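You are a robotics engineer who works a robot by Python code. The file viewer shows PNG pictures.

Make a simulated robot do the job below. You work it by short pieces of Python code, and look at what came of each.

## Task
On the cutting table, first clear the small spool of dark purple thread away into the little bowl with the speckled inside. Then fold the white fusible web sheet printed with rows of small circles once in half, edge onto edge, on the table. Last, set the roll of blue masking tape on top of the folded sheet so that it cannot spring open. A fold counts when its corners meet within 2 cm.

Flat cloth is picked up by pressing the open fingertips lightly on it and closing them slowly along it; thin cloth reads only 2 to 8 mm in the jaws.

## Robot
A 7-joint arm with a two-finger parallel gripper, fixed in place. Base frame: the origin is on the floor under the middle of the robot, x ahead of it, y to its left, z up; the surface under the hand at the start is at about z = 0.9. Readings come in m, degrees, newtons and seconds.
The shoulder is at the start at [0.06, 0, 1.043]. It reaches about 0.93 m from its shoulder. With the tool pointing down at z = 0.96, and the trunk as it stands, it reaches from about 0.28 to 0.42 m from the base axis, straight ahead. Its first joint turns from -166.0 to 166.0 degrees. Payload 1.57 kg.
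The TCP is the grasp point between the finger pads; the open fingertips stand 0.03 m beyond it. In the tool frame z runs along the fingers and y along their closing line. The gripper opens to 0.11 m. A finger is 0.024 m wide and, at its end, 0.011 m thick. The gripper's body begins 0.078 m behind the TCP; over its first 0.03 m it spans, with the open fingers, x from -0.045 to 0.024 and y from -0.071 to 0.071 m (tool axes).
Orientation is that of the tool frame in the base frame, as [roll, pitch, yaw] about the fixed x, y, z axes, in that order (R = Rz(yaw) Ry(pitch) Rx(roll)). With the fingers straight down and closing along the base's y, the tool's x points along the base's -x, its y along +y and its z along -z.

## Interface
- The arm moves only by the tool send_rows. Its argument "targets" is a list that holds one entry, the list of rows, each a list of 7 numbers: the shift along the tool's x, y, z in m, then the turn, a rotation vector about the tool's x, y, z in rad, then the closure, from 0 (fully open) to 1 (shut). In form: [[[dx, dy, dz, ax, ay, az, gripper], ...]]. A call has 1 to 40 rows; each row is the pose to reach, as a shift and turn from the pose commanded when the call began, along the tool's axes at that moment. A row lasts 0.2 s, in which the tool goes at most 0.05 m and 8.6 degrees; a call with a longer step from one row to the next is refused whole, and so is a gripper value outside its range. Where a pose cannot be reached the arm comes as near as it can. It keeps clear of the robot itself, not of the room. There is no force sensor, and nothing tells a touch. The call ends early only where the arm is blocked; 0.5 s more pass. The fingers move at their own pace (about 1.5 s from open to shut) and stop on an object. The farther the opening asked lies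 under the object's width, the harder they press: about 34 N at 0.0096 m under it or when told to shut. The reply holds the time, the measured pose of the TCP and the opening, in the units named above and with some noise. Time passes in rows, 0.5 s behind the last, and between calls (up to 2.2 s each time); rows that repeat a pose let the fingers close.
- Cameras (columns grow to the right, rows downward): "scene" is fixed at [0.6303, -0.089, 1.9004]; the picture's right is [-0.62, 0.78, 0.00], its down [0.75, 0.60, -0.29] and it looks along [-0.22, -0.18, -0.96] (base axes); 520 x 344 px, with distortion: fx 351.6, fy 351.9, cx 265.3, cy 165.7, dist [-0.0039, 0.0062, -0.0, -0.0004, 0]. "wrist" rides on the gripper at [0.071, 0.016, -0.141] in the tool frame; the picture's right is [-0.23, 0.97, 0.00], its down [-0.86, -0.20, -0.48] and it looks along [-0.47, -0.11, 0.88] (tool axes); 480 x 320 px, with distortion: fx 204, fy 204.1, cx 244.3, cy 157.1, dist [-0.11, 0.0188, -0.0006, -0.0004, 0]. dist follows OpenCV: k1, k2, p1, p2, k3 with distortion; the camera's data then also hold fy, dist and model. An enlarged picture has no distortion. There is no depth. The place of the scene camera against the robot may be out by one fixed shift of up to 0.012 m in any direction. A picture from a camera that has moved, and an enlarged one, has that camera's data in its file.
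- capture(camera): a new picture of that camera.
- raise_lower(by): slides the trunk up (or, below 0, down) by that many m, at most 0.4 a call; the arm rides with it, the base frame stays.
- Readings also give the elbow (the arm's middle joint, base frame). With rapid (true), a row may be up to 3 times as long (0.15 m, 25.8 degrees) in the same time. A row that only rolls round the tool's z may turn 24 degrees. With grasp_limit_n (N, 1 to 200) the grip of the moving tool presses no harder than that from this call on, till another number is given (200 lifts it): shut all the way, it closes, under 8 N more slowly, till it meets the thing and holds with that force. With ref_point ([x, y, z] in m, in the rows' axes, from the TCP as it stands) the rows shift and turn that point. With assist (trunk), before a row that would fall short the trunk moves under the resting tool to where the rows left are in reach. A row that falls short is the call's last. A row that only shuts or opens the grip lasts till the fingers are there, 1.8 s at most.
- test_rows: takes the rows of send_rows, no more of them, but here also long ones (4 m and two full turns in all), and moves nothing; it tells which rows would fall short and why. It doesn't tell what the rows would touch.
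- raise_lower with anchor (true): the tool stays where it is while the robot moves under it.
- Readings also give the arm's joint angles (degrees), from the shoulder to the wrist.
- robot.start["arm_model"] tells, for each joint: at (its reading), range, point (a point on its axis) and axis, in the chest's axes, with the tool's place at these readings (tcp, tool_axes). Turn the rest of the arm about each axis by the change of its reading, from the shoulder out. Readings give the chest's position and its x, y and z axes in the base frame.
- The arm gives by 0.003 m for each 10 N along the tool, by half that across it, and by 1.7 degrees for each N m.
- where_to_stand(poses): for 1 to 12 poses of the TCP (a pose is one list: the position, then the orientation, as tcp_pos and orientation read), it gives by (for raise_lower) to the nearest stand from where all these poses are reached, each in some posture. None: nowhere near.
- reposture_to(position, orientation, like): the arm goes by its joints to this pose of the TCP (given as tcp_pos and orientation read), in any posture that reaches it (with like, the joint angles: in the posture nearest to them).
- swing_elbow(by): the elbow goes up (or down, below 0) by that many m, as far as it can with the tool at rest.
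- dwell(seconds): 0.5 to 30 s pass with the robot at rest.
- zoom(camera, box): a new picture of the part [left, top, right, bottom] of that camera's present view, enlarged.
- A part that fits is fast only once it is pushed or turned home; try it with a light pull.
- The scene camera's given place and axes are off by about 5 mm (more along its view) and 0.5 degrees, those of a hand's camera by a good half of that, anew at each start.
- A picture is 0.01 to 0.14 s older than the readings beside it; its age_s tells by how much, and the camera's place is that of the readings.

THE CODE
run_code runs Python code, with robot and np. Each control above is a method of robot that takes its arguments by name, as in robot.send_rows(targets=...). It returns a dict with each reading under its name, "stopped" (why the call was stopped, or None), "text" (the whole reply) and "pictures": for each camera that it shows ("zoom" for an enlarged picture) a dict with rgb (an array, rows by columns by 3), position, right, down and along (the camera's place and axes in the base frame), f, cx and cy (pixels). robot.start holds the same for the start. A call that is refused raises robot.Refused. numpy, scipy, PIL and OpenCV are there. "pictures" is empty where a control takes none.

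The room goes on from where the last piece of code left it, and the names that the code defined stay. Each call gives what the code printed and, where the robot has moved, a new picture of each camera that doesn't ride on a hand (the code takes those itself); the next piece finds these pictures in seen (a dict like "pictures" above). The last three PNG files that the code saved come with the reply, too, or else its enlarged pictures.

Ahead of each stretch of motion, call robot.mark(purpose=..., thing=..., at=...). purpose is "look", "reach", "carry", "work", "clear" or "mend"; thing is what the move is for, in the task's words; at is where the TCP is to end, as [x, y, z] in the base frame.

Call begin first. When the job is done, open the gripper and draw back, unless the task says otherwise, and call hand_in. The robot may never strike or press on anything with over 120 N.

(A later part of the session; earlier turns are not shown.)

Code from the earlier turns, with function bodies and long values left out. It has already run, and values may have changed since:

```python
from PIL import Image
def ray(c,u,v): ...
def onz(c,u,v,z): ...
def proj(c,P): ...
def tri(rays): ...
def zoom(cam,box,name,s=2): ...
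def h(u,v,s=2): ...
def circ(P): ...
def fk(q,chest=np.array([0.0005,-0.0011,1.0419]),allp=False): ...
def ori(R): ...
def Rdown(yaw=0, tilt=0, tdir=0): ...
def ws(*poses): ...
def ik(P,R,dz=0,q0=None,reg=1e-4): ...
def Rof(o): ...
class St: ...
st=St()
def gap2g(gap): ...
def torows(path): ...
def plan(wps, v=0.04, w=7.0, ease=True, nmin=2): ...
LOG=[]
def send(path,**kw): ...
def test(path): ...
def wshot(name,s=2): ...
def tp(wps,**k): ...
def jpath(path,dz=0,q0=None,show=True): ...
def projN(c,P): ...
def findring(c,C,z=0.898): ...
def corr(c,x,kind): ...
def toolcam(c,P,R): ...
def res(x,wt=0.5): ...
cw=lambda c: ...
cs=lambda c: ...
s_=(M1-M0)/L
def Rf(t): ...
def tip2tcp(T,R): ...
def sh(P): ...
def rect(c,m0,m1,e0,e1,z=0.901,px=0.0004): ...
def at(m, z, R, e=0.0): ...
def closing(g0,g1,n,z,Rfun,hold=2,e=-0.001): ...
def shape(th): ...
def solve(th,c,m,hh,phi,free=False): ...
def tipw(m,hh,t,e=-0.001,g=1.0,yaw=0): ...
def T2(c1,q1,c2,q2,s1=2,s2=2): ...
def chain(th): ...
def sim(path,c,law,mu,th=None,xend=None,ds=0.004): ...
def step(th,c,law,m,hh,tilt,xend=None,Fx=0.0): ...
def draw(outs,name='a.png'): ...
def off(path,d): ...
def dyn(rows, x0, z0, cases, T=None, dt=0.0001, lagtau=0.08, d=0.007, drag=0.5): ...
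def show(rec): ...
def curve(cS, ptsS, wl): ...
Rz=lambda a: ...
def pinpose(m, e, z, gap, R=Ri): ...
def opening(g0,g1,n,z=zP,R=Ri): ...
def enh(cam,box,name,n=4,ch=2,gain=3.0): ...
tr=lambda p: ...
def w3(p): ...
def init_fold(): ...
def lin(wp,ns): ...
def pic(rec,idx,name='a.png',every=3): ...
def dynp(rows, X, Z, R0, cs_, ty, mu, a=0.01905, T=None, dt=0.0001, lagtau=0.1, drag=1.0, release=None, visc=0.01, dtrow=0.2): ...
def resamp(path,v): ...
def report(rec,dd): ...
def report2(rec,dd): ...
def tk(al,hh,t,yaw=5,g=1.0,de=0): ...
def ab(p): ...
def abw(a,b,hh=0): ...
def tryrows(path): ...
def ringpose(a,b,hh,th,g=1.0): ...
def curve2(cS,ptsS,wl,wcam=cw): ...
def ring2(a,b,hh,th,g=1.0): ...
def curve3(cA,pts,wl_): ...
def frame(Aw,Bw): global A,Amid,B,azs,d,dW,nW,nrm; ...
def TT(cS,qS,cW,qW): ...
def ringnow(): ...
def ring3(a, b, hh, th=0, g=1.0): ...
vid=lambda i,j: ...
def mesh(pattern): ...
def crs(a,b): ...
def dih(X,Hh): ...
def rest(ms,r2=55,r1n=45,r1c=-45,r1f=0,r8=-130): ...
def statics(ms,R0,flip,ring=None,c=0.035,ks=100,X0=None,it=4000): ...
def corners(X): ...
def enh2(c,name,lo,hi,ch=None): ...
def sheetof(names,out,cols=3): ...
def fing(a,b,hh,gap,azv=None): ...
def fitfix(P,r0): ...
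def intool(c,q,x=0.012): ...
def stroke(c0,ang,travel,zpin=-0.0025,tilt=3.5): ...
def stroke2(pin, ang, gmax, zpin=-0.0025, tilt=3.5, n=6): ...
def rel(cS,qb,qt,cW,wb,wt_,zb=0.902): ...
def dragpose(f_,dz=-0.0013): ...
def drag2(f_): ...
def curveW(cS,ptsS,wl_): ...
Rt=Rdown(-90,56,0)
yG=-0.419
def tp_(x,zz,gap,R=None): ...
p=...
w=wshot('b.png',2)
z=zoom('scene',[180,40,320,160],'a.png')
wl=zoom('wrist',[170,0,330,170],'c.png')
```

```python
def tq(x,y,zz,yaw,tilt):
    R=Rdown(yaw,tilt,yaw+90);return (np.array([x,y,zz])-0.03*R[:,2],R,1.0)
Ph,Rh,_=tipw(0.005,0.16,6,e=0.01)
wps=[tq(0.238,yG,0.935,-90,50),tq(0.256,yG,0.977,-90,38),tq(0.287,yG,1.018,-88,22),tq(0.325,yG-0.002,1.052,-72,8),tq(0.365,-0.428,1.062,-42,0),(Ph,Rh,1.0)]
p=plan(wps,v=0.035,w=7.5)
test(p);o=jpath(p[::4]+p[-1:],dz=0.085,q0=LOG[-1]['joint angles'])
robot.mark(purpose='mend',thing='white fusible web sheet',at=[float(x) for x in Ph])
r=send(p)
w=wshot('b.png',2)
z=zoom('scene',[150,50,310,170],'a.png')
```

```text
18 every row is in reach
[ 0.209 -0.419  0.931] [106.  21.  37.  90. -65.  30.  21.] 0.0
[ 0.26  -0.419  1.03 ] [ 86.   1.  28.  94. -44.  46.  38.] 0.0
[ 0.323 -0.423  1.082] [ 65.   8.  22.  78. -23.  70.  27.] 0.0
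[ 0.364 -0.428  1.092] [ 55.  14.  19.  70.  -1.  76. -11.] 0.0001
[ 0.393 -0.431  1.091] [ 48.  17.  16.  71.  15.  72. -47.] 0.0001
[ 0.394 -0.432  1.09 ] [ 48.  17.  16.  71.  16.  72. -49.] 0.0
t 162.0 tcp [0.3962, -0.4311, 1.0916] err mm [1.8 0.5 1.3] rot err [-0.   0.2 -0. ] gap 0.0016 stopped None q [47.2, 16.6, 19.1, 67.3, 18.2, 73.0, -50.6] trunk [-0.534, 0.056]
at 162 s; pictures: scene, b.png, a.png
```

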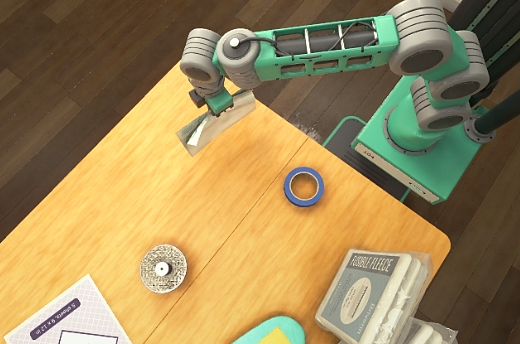

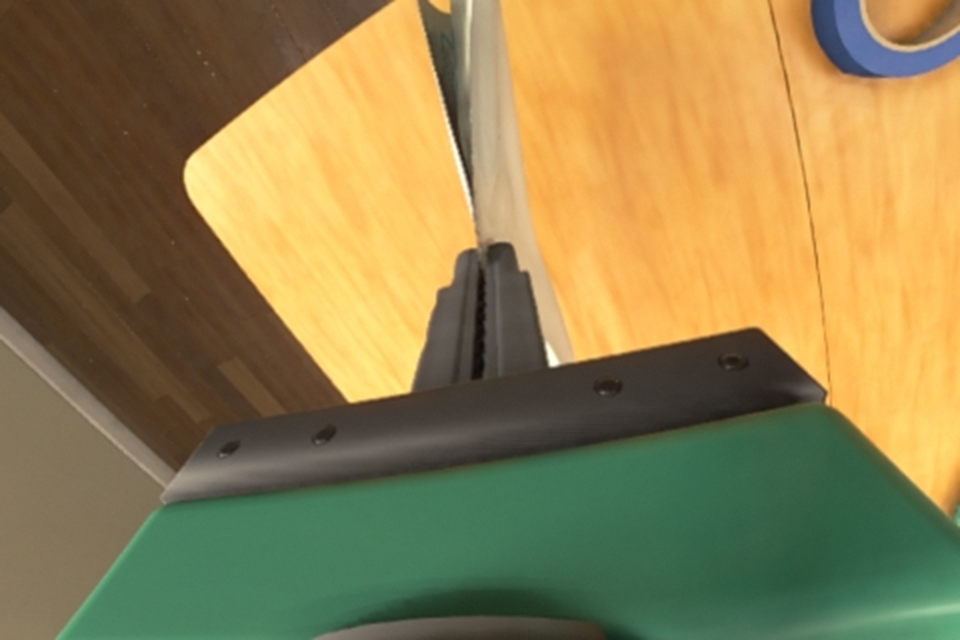

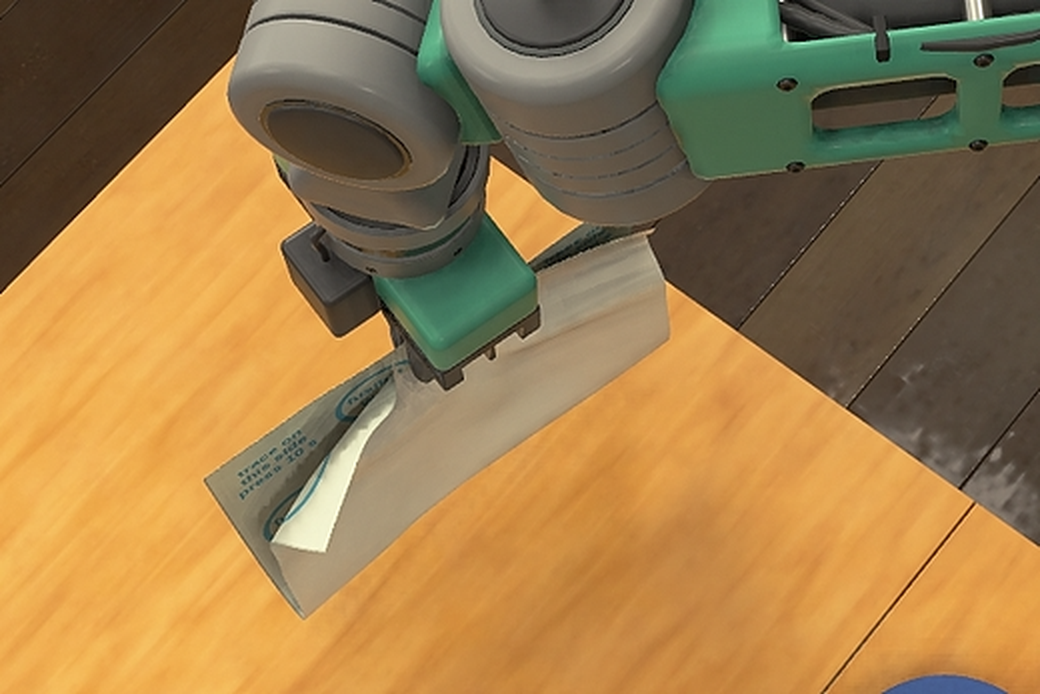

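```python
E0=w3((0.007,0.01,1.078))
for n,q,Ld in (('C',(327,552),0.108),('B',(203,479),0.114),('row2',(272,542),0.112),('foldfar',(304,619),0.185),('near',(654,231),0.114),('foldnear',(669,340),0.185)):
    o,dd=ray(cs(z),*h(*q));dd=dd/np.linalg.norm(dd);b_=(E0-o)@dd;dist=np.linalg.norm(o+b_*dd-E0)
    s_r=np.sqrt(max(Ld**2-dist**2,0));print(n,round(dist,3),np.round(sh(o+(b_-s_r)*dd),3),np.round(sh(o+(b_+s_r)*dd),3))
zk=zoom('scene',[175,105,235,160],'a.png')
wk=zoom('wrist',[150,0,330,130],'b.png')
```

```text
C 0.105 [0.062 0.103 1.079] [0.042 0.1   1.029]
B 0.116 [0.002 0.126 1.077] [0.002 0.126 1.077]
row2 0.113 [0.037 0.118 1.061] [0.037 0.118 1.061]
foldfar 0.135 [0.116 0.13  1.168] [0.024 0.123 0.933]
near 0.108 [ 0.048 -0.084  1.129] [ 0.02  -0.103  1.066]
foldnear 0.104 [ 0.125 -0.035  1.213] [ 0.016 -0.11   0.938]
at 162 s; pictures: a.png, b.png
```

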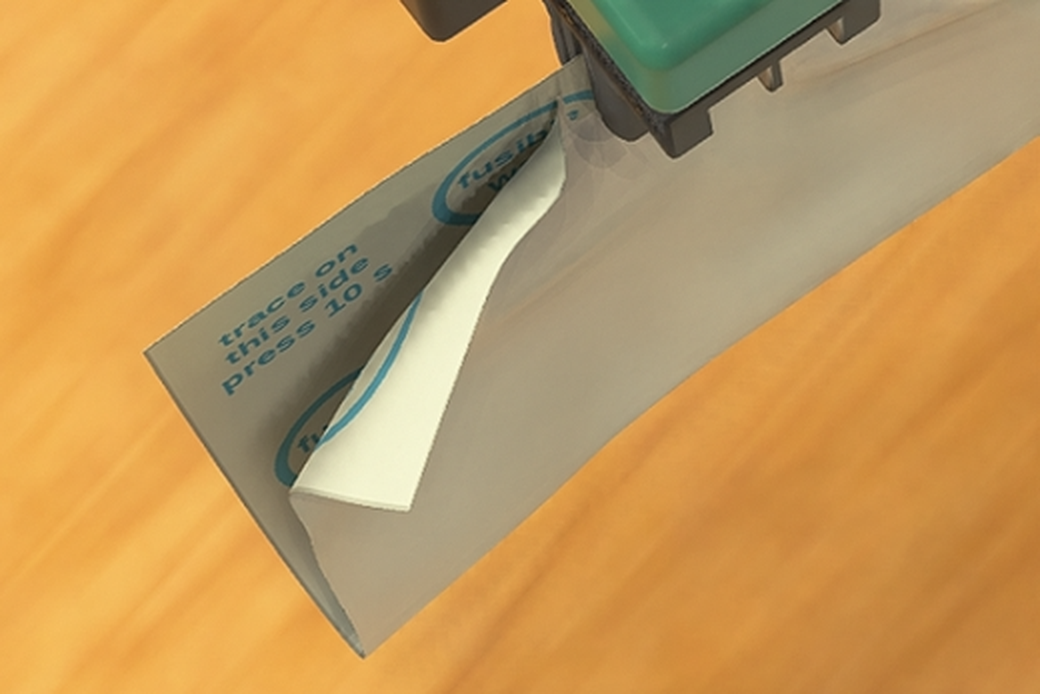

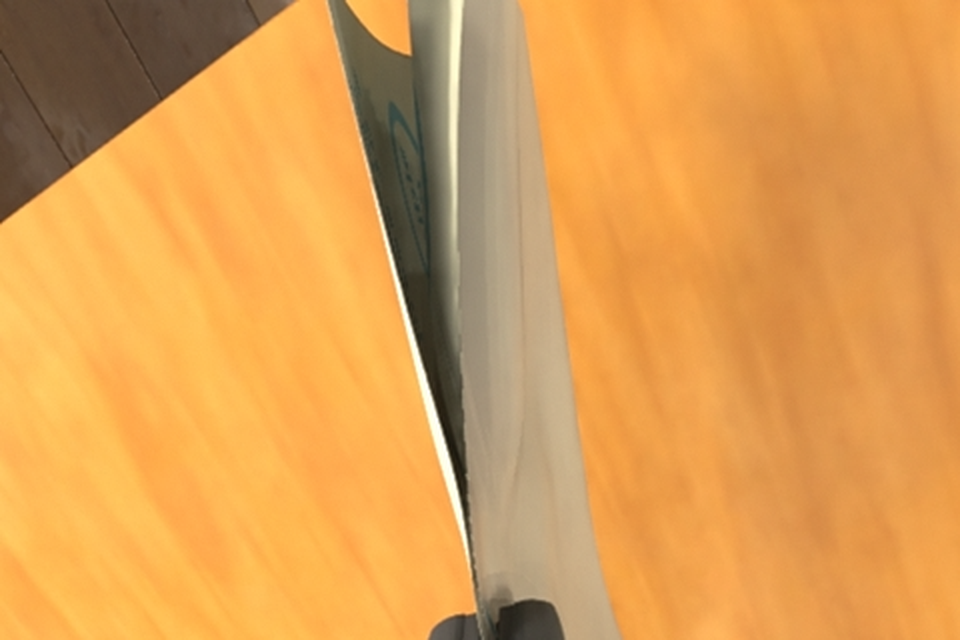

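```python
L=[(0.008,0.159,14),(0.016,0.156,22),(0.03,0.149,30),(0.054,0.137,37),(0.085,0.117,42),(0.114,0.092,45),(0.137,0.066,47),(0.148,0.045,48),(0.15,0.028,48),(0.15,0.02,48)]
p=[tipw(m,hh,t,e=0.01+0.01*min(1,i/6)) for i,(m,hh,t) in enumerate(L)]
test(p)
robot.mark(purpose='work',thing='white fusible web sheet',at=[float(x) for x in p[-1][0]])
r=send(p)
w=wshot('b.png',2)
z=zoom('scene',[160,85,320,205],'a.png')
```

```text
10 every row is in reach
t 164.8 tcp [0.4447, -0.2745, 0.942] err mm [0.4 0.3 1.4] rot err [ 0.2  0.3 -0.1] gap 0.0016 stopped None q [4.5, 17.8, 35.6, 86.7, 59.4, 31.9, -27.4] trunk [-0.534, 0.056]
at 165 s; pictures: scene, b.png, a.png
```

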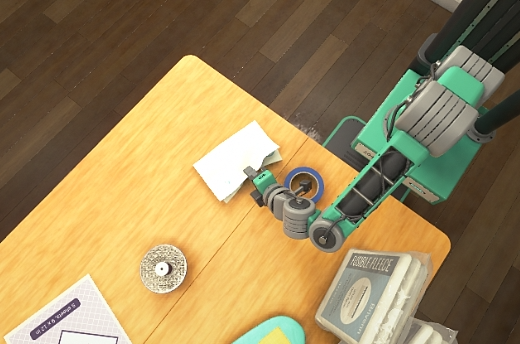

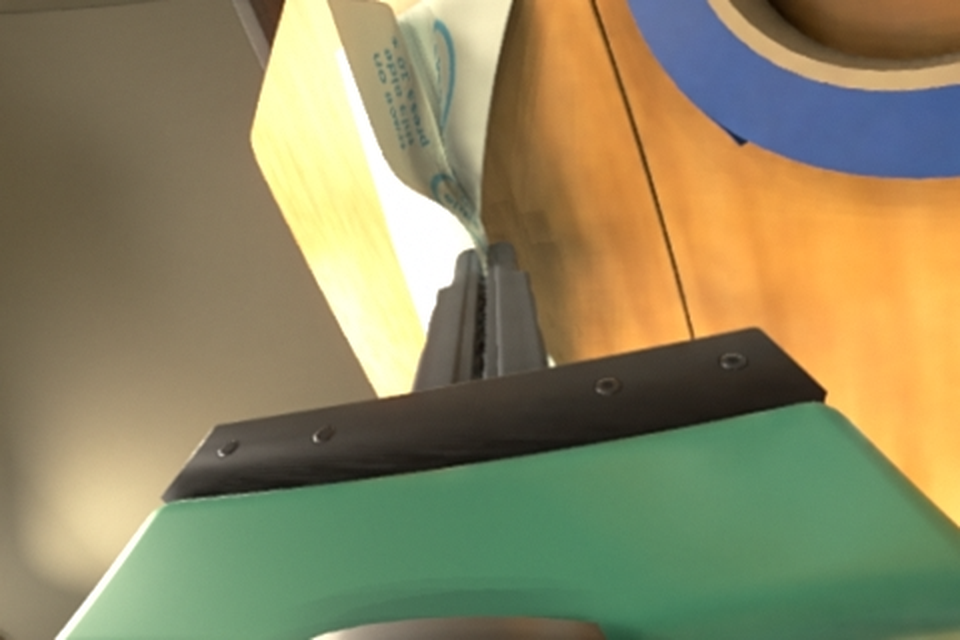

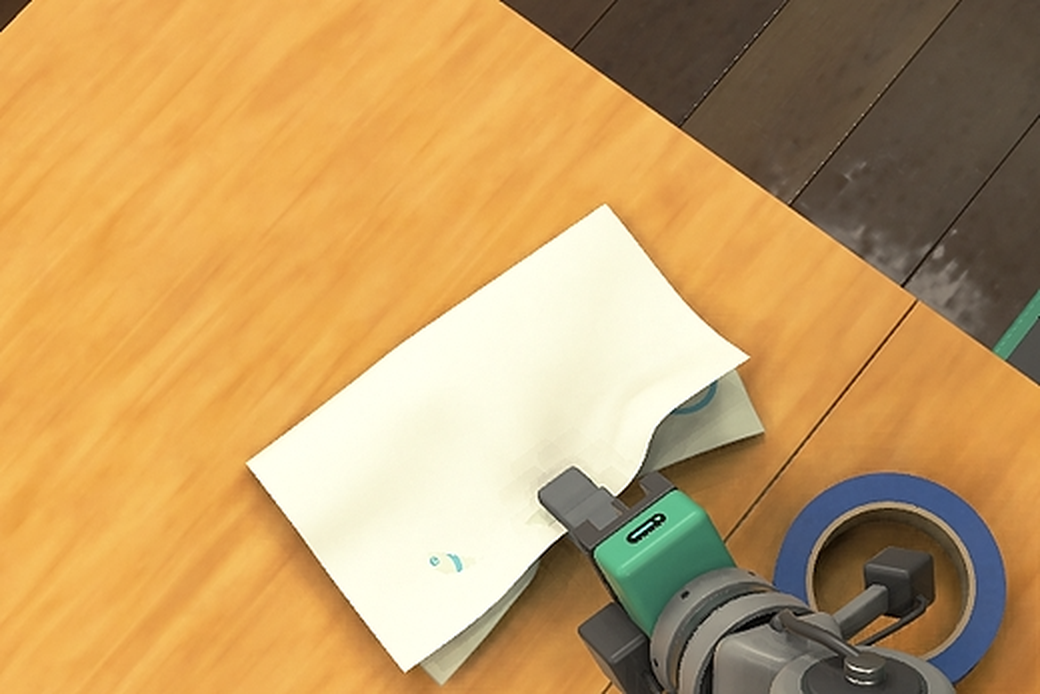

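```python
wk=zoom('wrist',[150,0,290,140],'c.png')
P0,R0_=st.P.copy(),st.R.copy();zf=R0_[:,2];g=gap2g(0.02)
p=[(P0+[0,0,0.002],R0_,g),(P0+[0,0,0.002],R0_,g)]+[(P0-zf*dd+np.array([0,0,0.002])+0.2*dd*s_,R0_,g) for dd in (0.006,0.02,0.042)]
sv=(st.P,st.R,st.g);st.P,st.R,st.g=p[-1]
Pe,Re,_=tipw(0.225,0.085,22,e=-0.01)
p+=plan([(Pe,Re,gap2g(0.04))],v=0.03,w=7,ease=False,nmin=3)
st.P,st.R,st.g=sv
test(p)
robot.mark(purpose='clear',thing='white fusible web sheet',at=[float(x) for x in p[-1][0]])
r=send(p)
w=wshot('b.png',2)
z=zoom('scene',[160,85,320,205],'a.png')
```

```text
9 every row is in reach
t 167.1 tcp [0.433, -0.2039, 1.0156] err mm [2.1 1.6 2.3] rot err [-0.3  0.1  0.2] gap 0.0398 stopped None q [9.4, -4.6, 31.4, 96.2, 38.4, 52.4, -27.1] trunk [-0.534, 0.056]
at 167 s; pictures: scene, c.png, b.png, a.png
```

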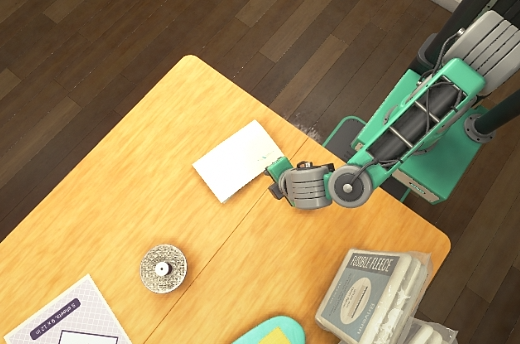

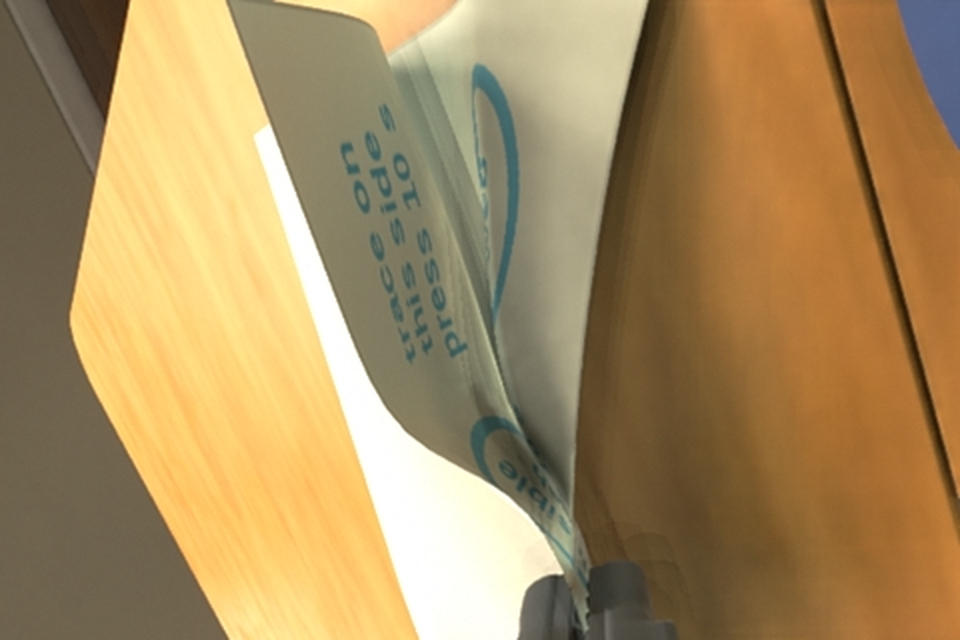

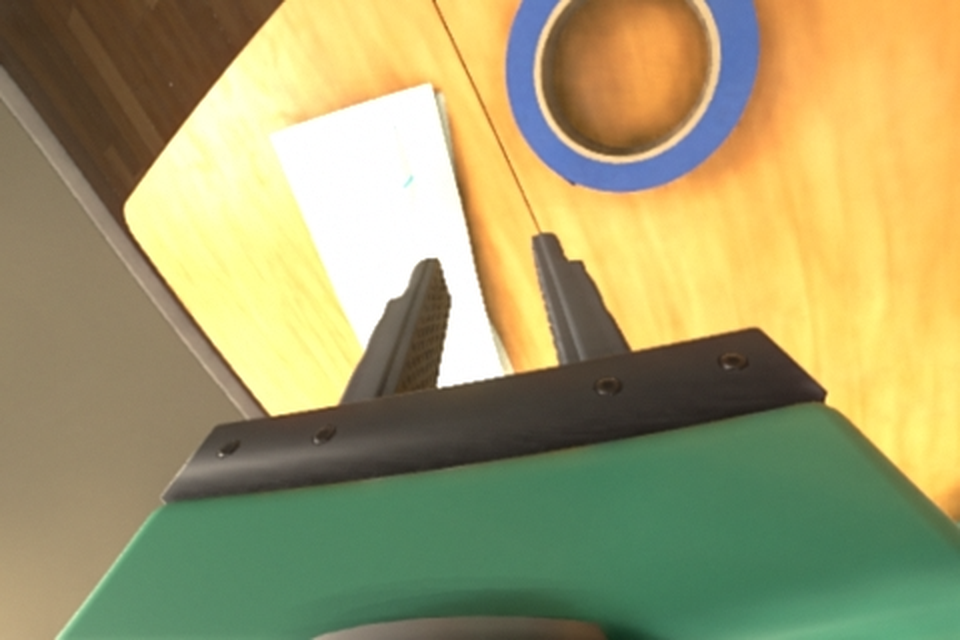

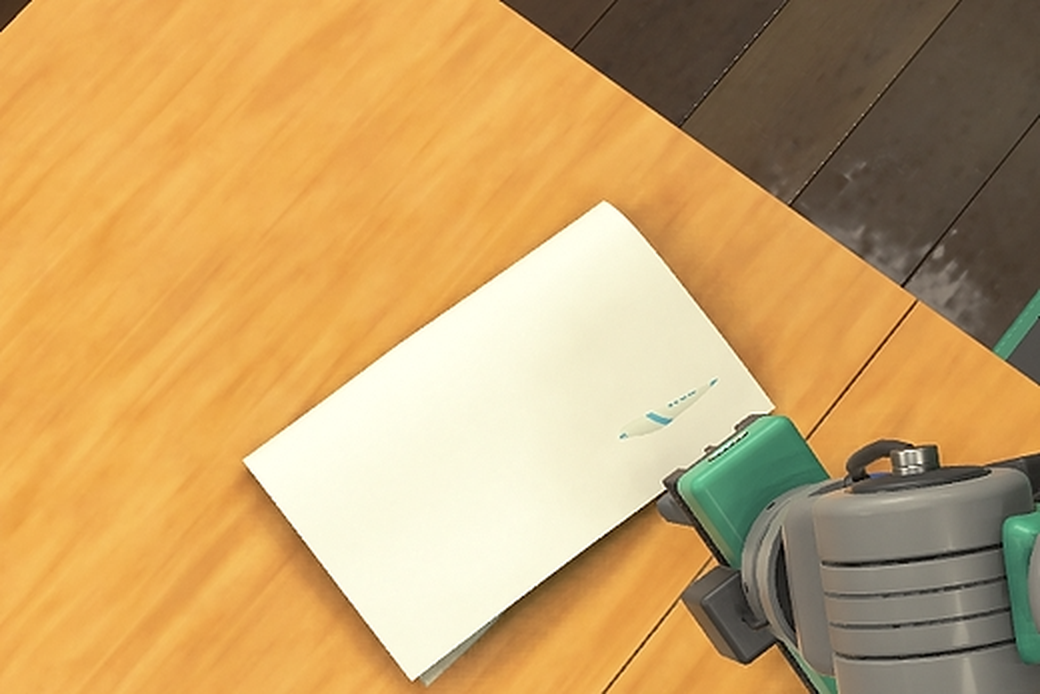

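```python
wN=zoom('wrist',[185,25,255,75],'a.png')
zF=zoom('scene',[205,185,245,212],'b.png')
zN=zoom('scene',[255,135,295,165],'c.png')
```

```text
at 167 s; pictures: a.png, b.png, c.png
```

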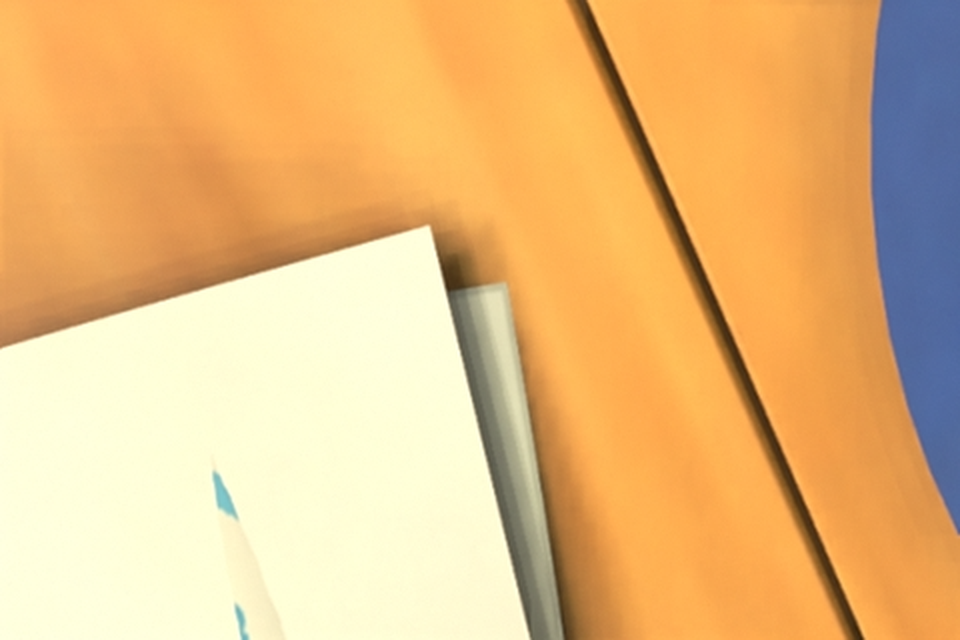

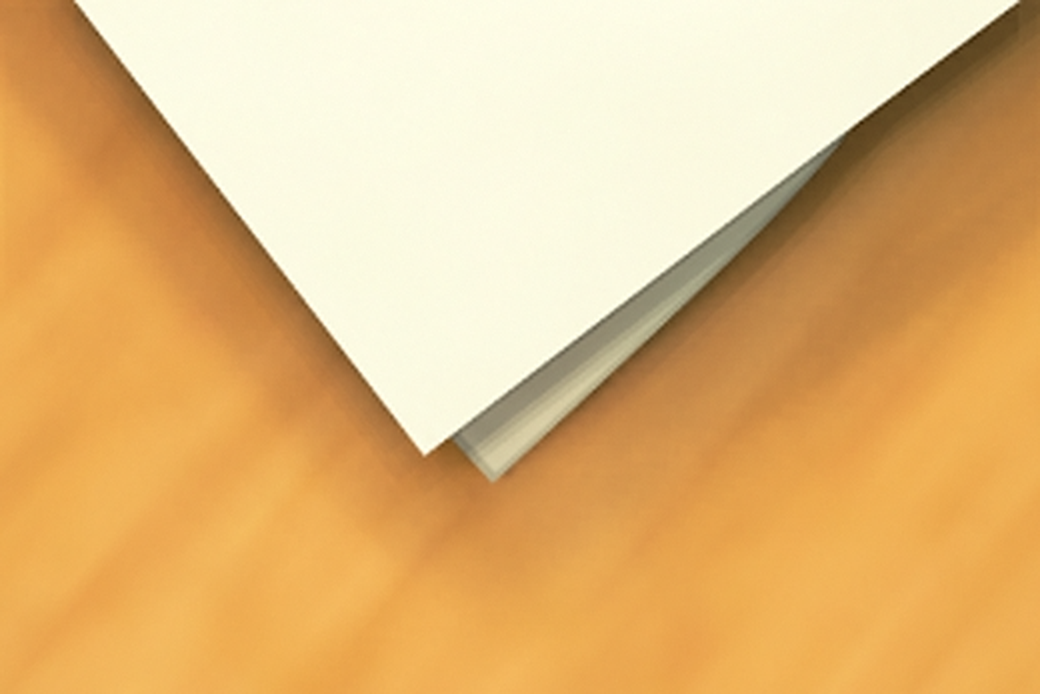

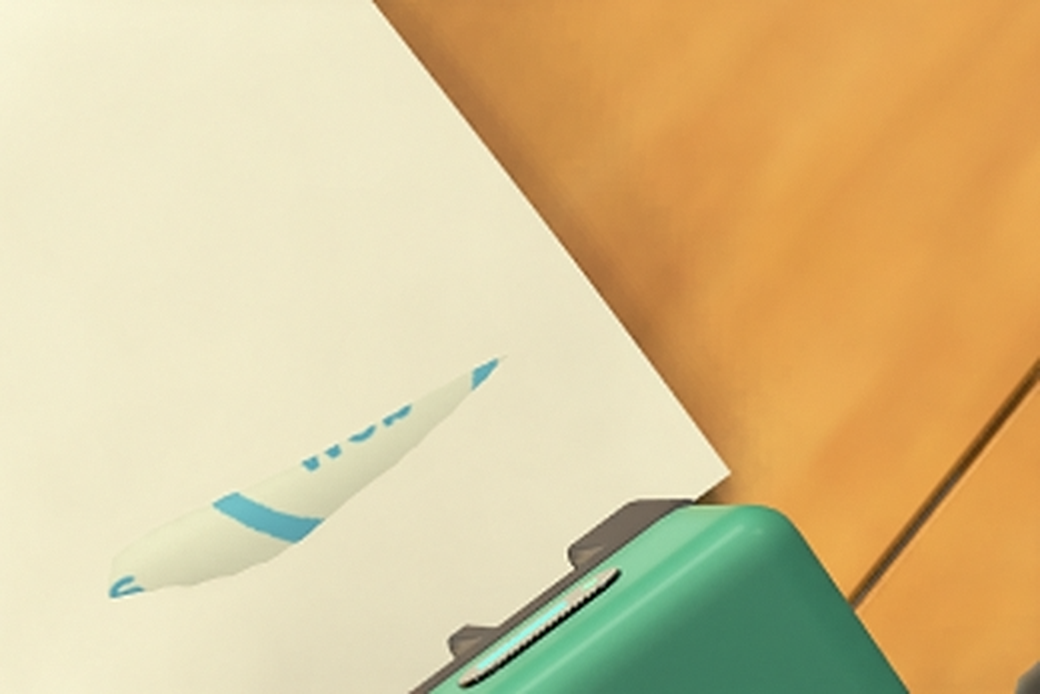

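```python
Pt,e=TT(zN,(732,473),wN,(430,225));Pb=onz(cw(wN),*h(508,283),0.9015)
print('near top',sh(Pt),e,'near low',sh(Pb),np.linalg.norm(Pt-Pb))
Fb=onz(cs(zF),*h(493,483),0.9015);print('far low',sh(Fb))
for zz in (0.905,0.915,0.925,0.935):
    Ft=onz(cs(zF),*h(425,456),zz);print(zz,sh(Ft),np.round(np.linalg.norm(Ft-Fb),4),'edge',np.round(np.linalg.norm(Ft-Pt),4))
print('fold',sh(onz(cs(z),*h(243,460),0.906)),sh(onz(cs(z),*h(604,200),0.906)),TT(z,(604,200),w,(271,133)))
rimw=[(505,60),(520,120),(560,172),(620,192),(690,172),(740,115),(760,40)]
rinw=[(543,60),(555,112),(590,147),(630,154),(675,132),(705,85),(712,40)]
print(circ([onz(cw(w),*h(*q),0.925) for q in rimw]),circ([onz(cw(w),*h(*q),0.925) for q in rinw]))
```

```text
near top [ 0.1735 -0.0953  0.9016] 0.0003 near low [ 0.1806 -0.0883  0.9015] 0.009955485744332965
far low [0.1822 0.1304 0.9015]
0.905 [0.1759 0.1346 0.905 ] 0.0084 edge 0.23
0.915 [0.1782 0.1348 0.915 ] 0.0148 edge 0.2305
0.925 [0.1804 0.1349 0.925 ] 0.024 edge 0.2315
0.935 [0.1826 0.1351 0.935 ] 0.0338 edge 0.233
fold [0.0319 0.1367 0.906 ] [ 0.0292 -0.0943  0.906 ] (array([ 0.2958, -0.3868,  0.9023]), np.float64(0.0013))
(array([ 0.3769, -0.1419]), np.float64(0.05560517786693192), np.float64(0.0008082838861315405)) (array([ 0.3767, -0.1419]), np.float64(0.03710159759876883), np.float64(0.0006036337042923716))
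at 167 s; pictures: none, as the robot has not moved
```

```python
frame(w3((0.177,-0.094,0.901)),w3((0.179,0.134,0.901)))
Cs=np.array([0.3765,-0.1428]);Rs=Rdown(-14);Gs=np.r_[Cs+0.0472*Rs[:2,1],0.937];g=gap2g(0.044)
p=plan([(Gs+[0.006,-0.012,0.052],Rdown(-14,3,256),g),(Gs+[0,0,0.03],Rs,g),(Gs,Rs,g)],v=0.035,w=7)+[(Gs,Rs,1.0)]
test(p)
robot.mark(purpose='reach',thing='roll of blue masking tape',at=[float(x) for x in Gs])
r=send(p)
w=wshot('b.png',2)
z=zoom('scene',[170,100,330,220],'a.png')
```

```text
A [ 0.177 -0.094  0.901] B [0.179 0.134 0.901] len 0.2280087717610882 azs 76.34126326854725
8 every row is in reach
t 169.8 tcp [0.3861, -0.0951, 0.9365] err mm [-1.8  1.9 -0.5] rot err [0.  0.1 0.2] gap 0.0187 stopped None q [16.4, -18.4, 39.2, 111.2, -0.1, 48.2, -2.5] trunk [-0.534, 0.056]
at 170 s; pictures: scene, b.png, a.png
```

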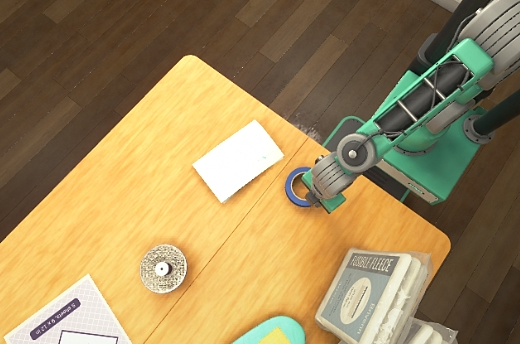

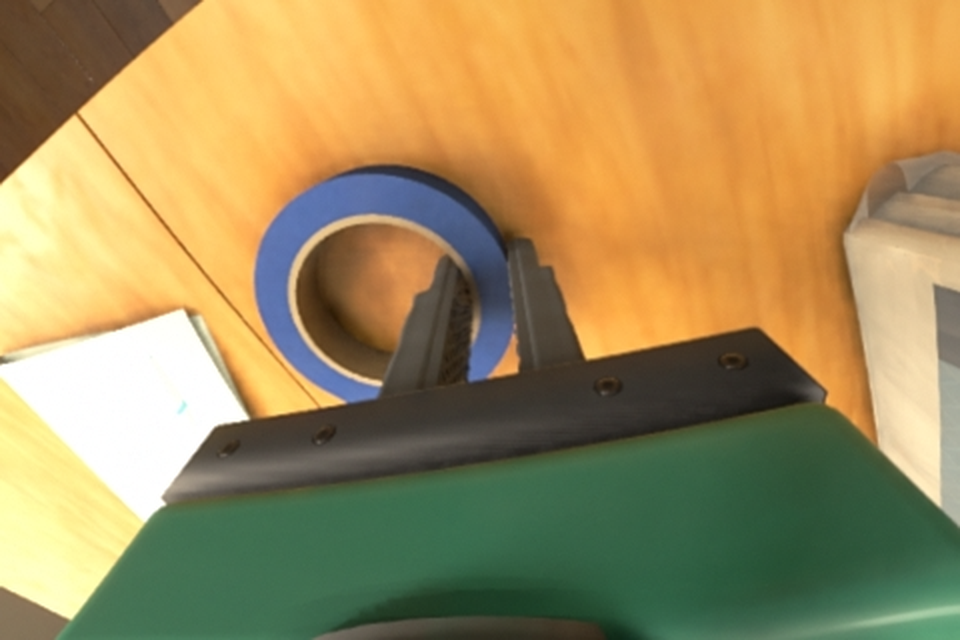

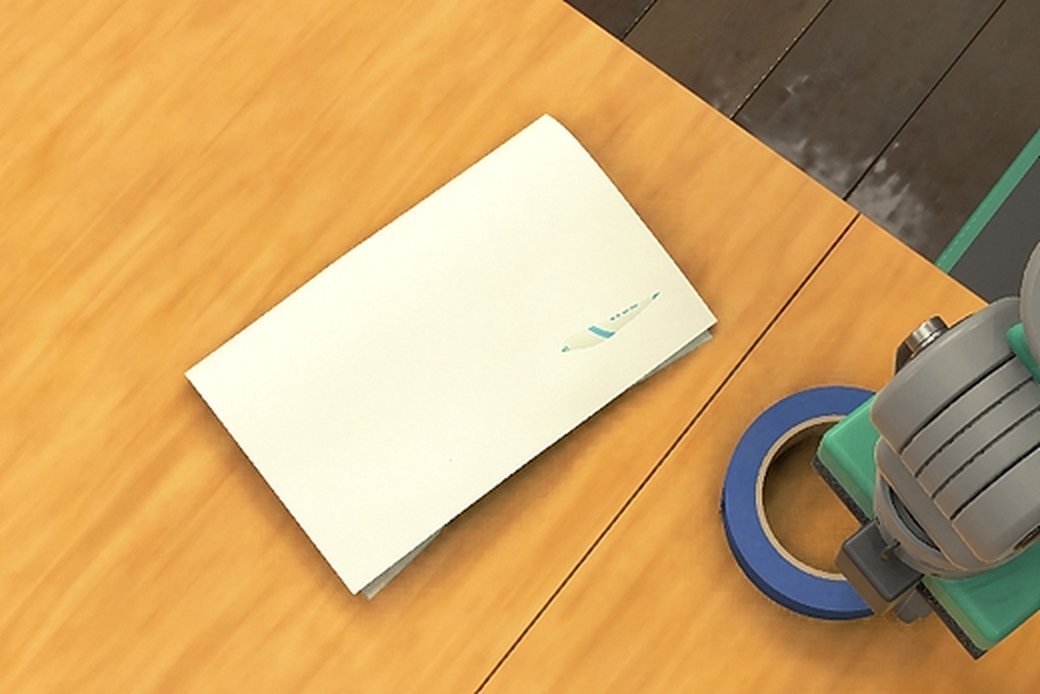

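```python
wN=zoom('wrist',[70,135,130,180],'c.png')
zN=zoom('scene',[255,135,295,165],'d.png')
print(rel(z,(712,337),(718,321),w,(200,315),(185,308)))
def ring4(a,b,hh,g=1.0): return (abw(a,b,hh)+Rs[:,1]*0.0472+np.array([0,0,0.0365]),Rs,g)
Pf=ring4(-0.057,0,0.0032)[0]
p=plan([(Gs+[0,-0.004,0.035],Rs,1.0),(0.5*(Gs+Pf)+[0,0,0.052],Rs,1.0),ring4(-0.055,0,0.04),ring4(-0.057,0,0.02)],v=0.035,w=7)[:-1]+[ring4(-0.057,0,0.017),ring4(-0.057,0,0.009),ring4(-0.057,0,0.0045),ring4(-0.057,0,0.0032)]
for P,R,g in p: print(ab(sh(P-Rs[:,1]*0.0472-np.array([0,0,0.0365]))))
test(p)
```

```text
apparent [-0.0048 -0.0078] [-0.0062 -0.0056] slopes [0.224 0.25 ] [ 1.005 -0.295] by m, by e [0.0018 0.004 ]
(array([-0.0039, -0.0068,  0.0025]), 0.0082)
[ 0.1064 -0.097   0.0087]
[ 0.104  -0.0965  0.0301]
[ 0.0826 -0.0848  0.0455]
[ 0.057  -0.0687  0.0508]
[ 0.031  -0.0524  0.0532]
[ 0.0048 -0.0362  0.0528]
[-0.0212 -0.02    0.0504]
[-0.047  -0.0042  0.0451]
[-0.0566  0.0003  0.0292]
[-0.057 -0.     0.017]
[-0.057 -0.     0.009]
[-0.057  -0.      0.0045]
[-0.057  -0.      0.0032]
13 every row is in reach
at 170 s; pictures: scene, c.png, d.png
```

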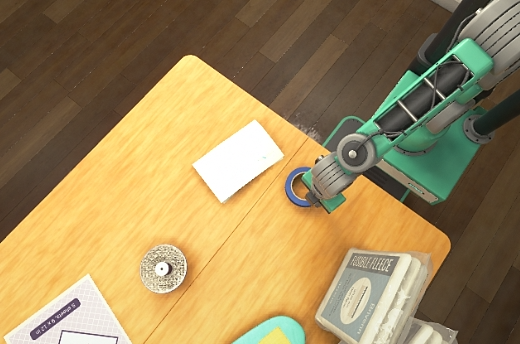

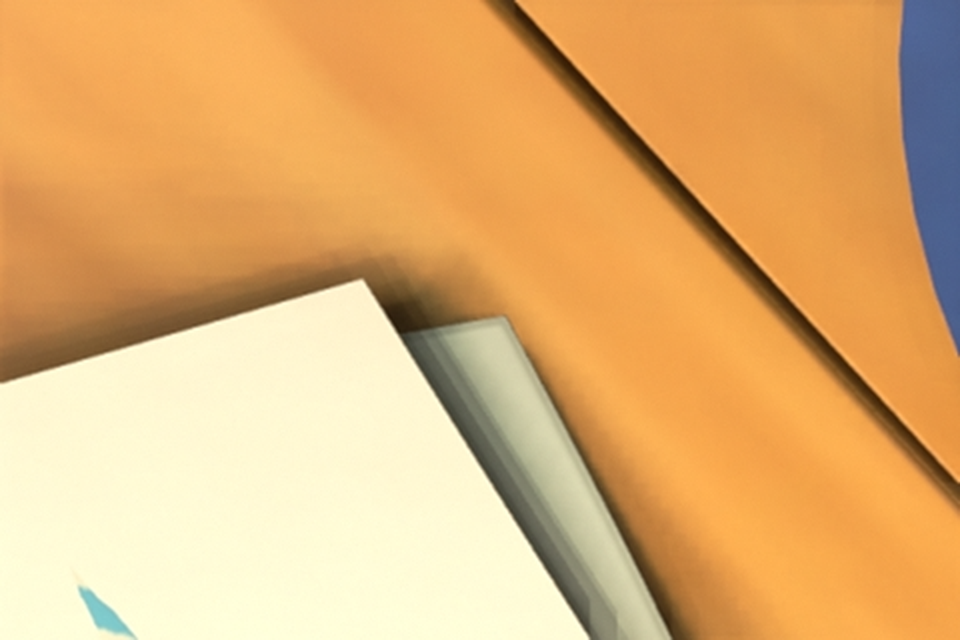

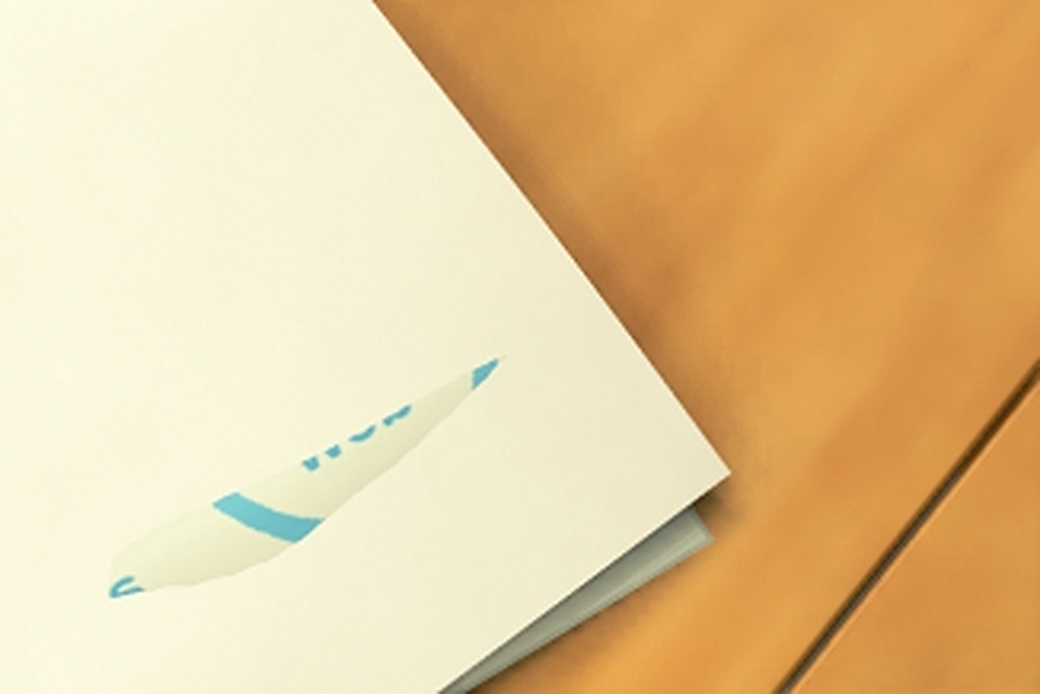

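```python
robot.mark(purpose='carry',thing='roll of blue masking tape',at=[float(x) for x in p[-1][0]])
r=send(p)
w=wshot('b.png',2)
z=zoom('scene',[170,100,330,220],'a.png')
zF=zoom('scene',[205,180,245,210],'c.png')
```

```text
t 172.7 tcp [0.4448, -0.2797, 0.9424] err mm [ 1.2 -0.8  1.7] rot err [-0.   0.2  0.2] gap 0.0187 stopped None q [35.9, 7.2, 33.8, 83.9, 0.2, 55.3, -22.3] trunk [-0.525, 0.065]
at 173 s; pictures: scene, b.png, a.png, c.png
```

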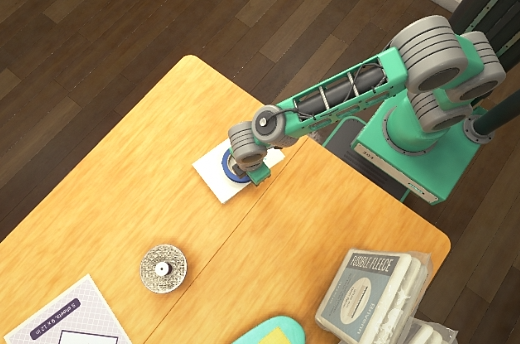

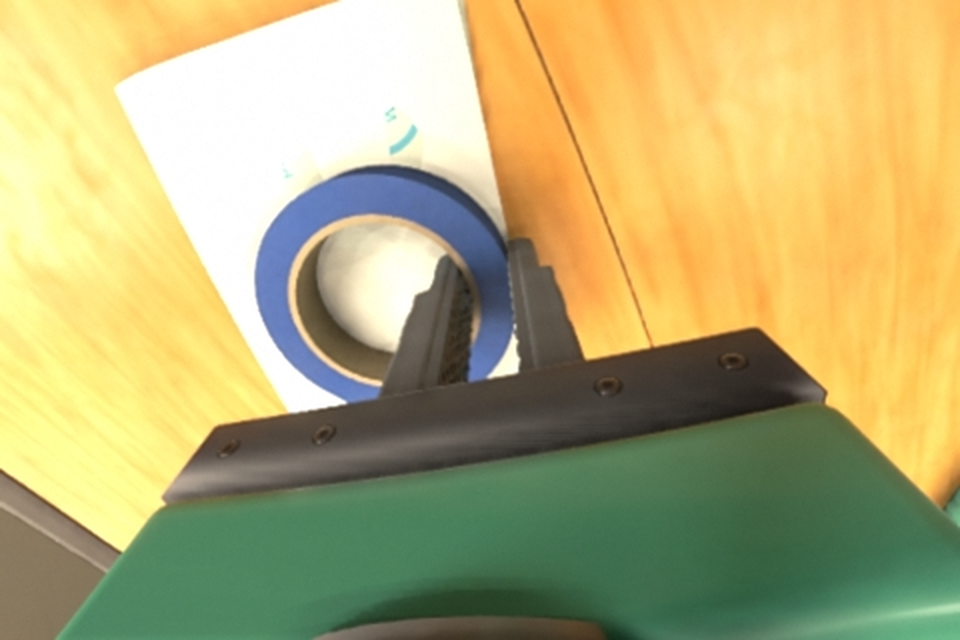

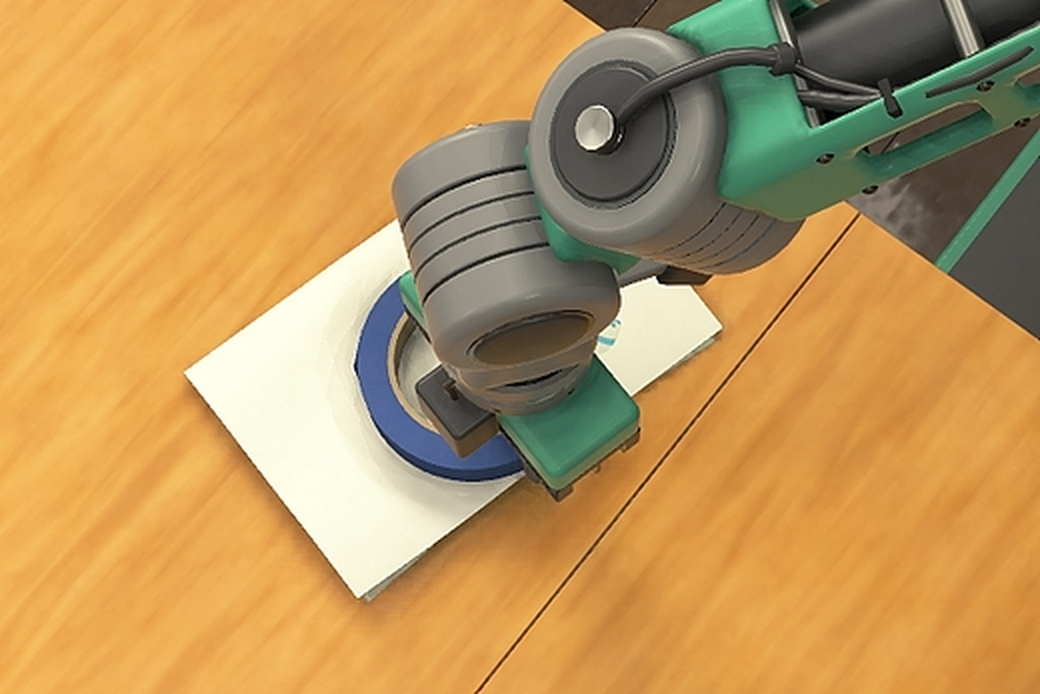

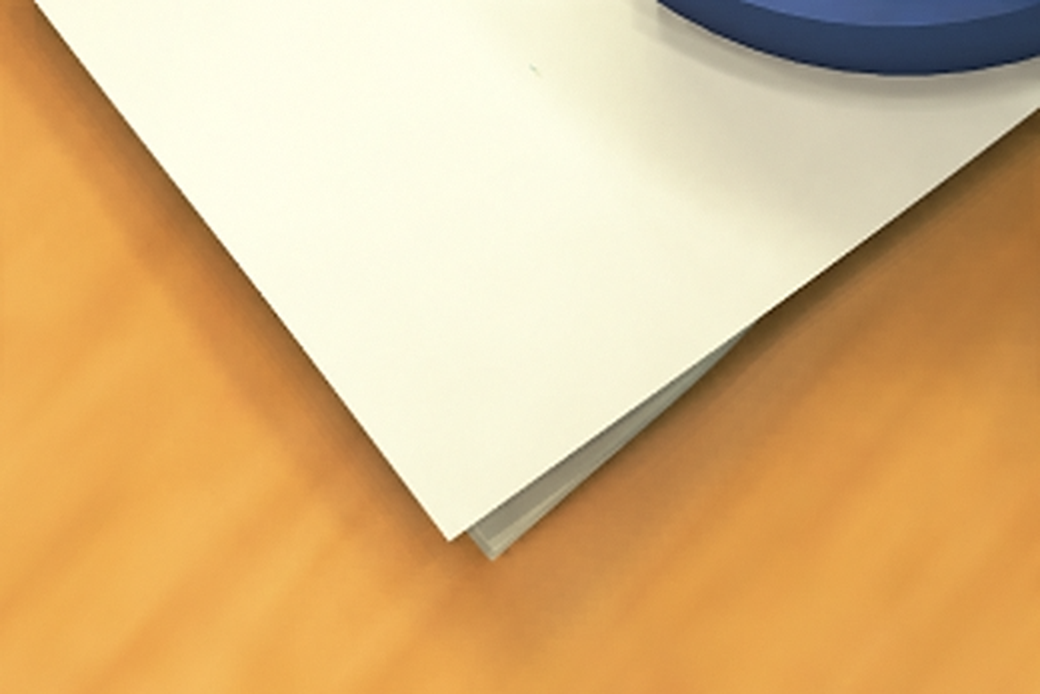

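```python
P0=st.P.copy();g=gap2g(0.038)
p=[(P0,Rs,g)]+plan([(P0+[0,0,0.04],Rs,g),(P0+[0.003,0.05,0.10],Rs,gap2g(0.07)),(np.array([0.45,-0.11,1.10]),Rs,0.0)],v=0.04,w=7)
p=[p[0]]+[(P,R,min(gg,g)) for P,R,gg in p[1:]]
test(p)
robot.mark(purpose='clear',thing='roll of blue masking tape',at=[0.45,-0.11,1.10])
r=send(p)
w=wshot('b.png',2)
z=zoom('scene',[170,100,330,220],'a.png')
```

```text
10 every row is in reach
t 175.9 tcp [0.4506, -0.1097, 1.099] err mm [ 0.6  0.3 -1. ] rot err [-0.2  0.  -0.1] gap 0.1099 stopped None q [15.5, -12.4, 26.3, 92.9, 0.7, 73.2, -2.1] trunk [-0.525, 0.065]
at 176 s; pictures: scene, b.png, a.png
```

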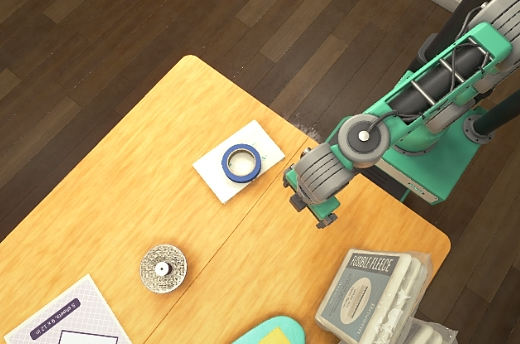

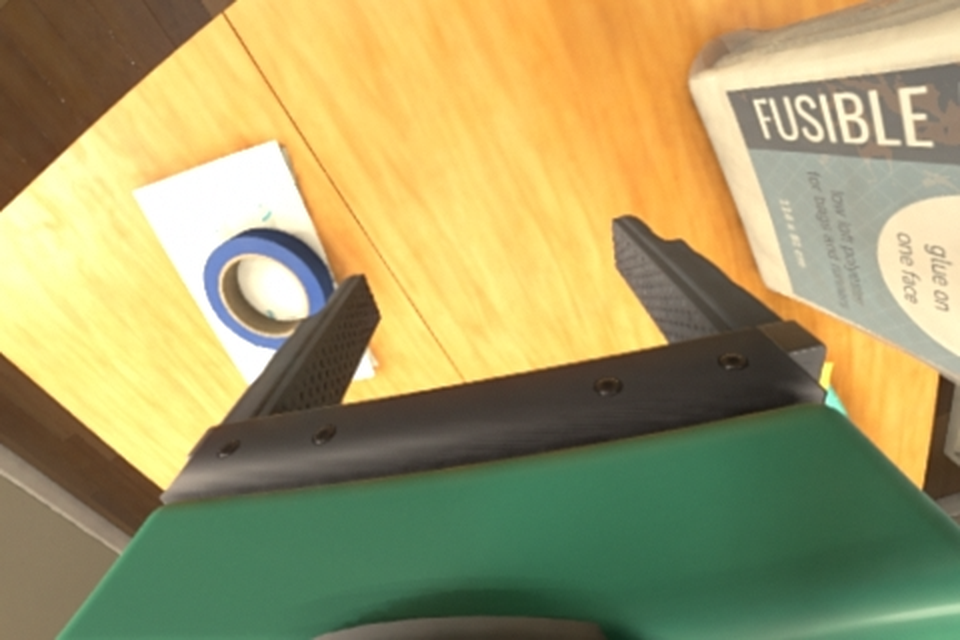

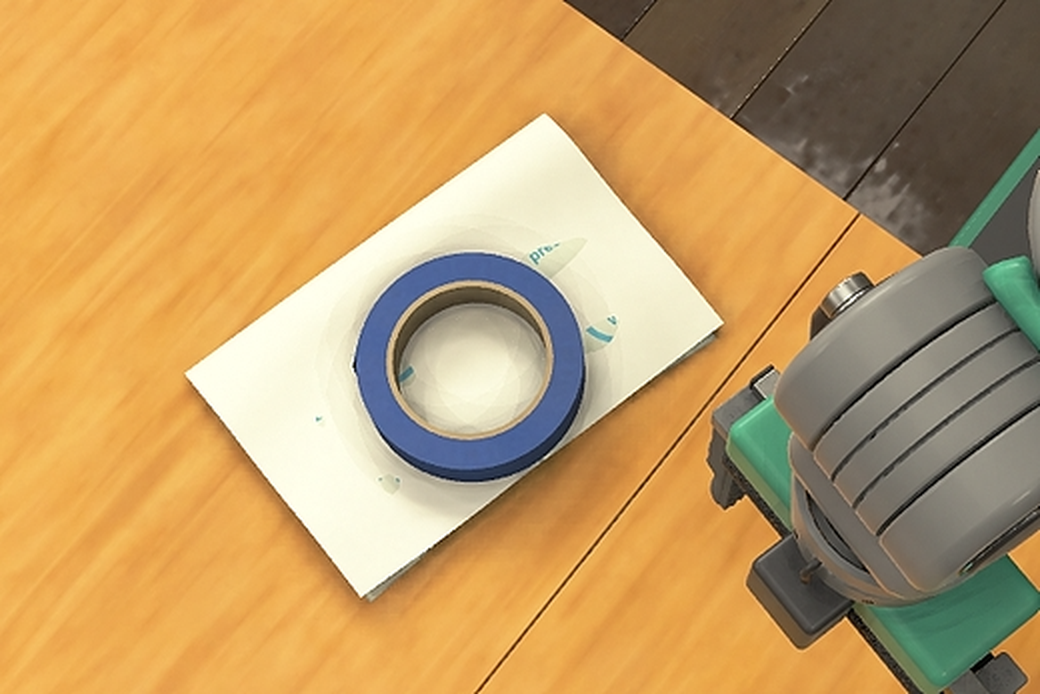

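```python
zN=zoom('scene',[265,138,295,160],'t1.png');wN=zoom('wrist',[118,58,160,88],'t2.png')
zF=zoom('scene',[208,190,238,212],'t3.png');wF=zoom('wrist',[165,168,207,198],'t4.png')
for n,(a_,b_) in (('a.png',('t1.png','t2.png')),('b.png',('t3.png','t4.png'))):
    im=Image.new('RGB',(2000,694));im.paste(Image.open(a_),(0,0));im.paste(Image.open(b_),(1040,0));im.save(n)
zb2=zoom('scene',[130,238,200,300],'c.png')
```

```text
at 176 s; pictures: a.png, b.png, c.png
```

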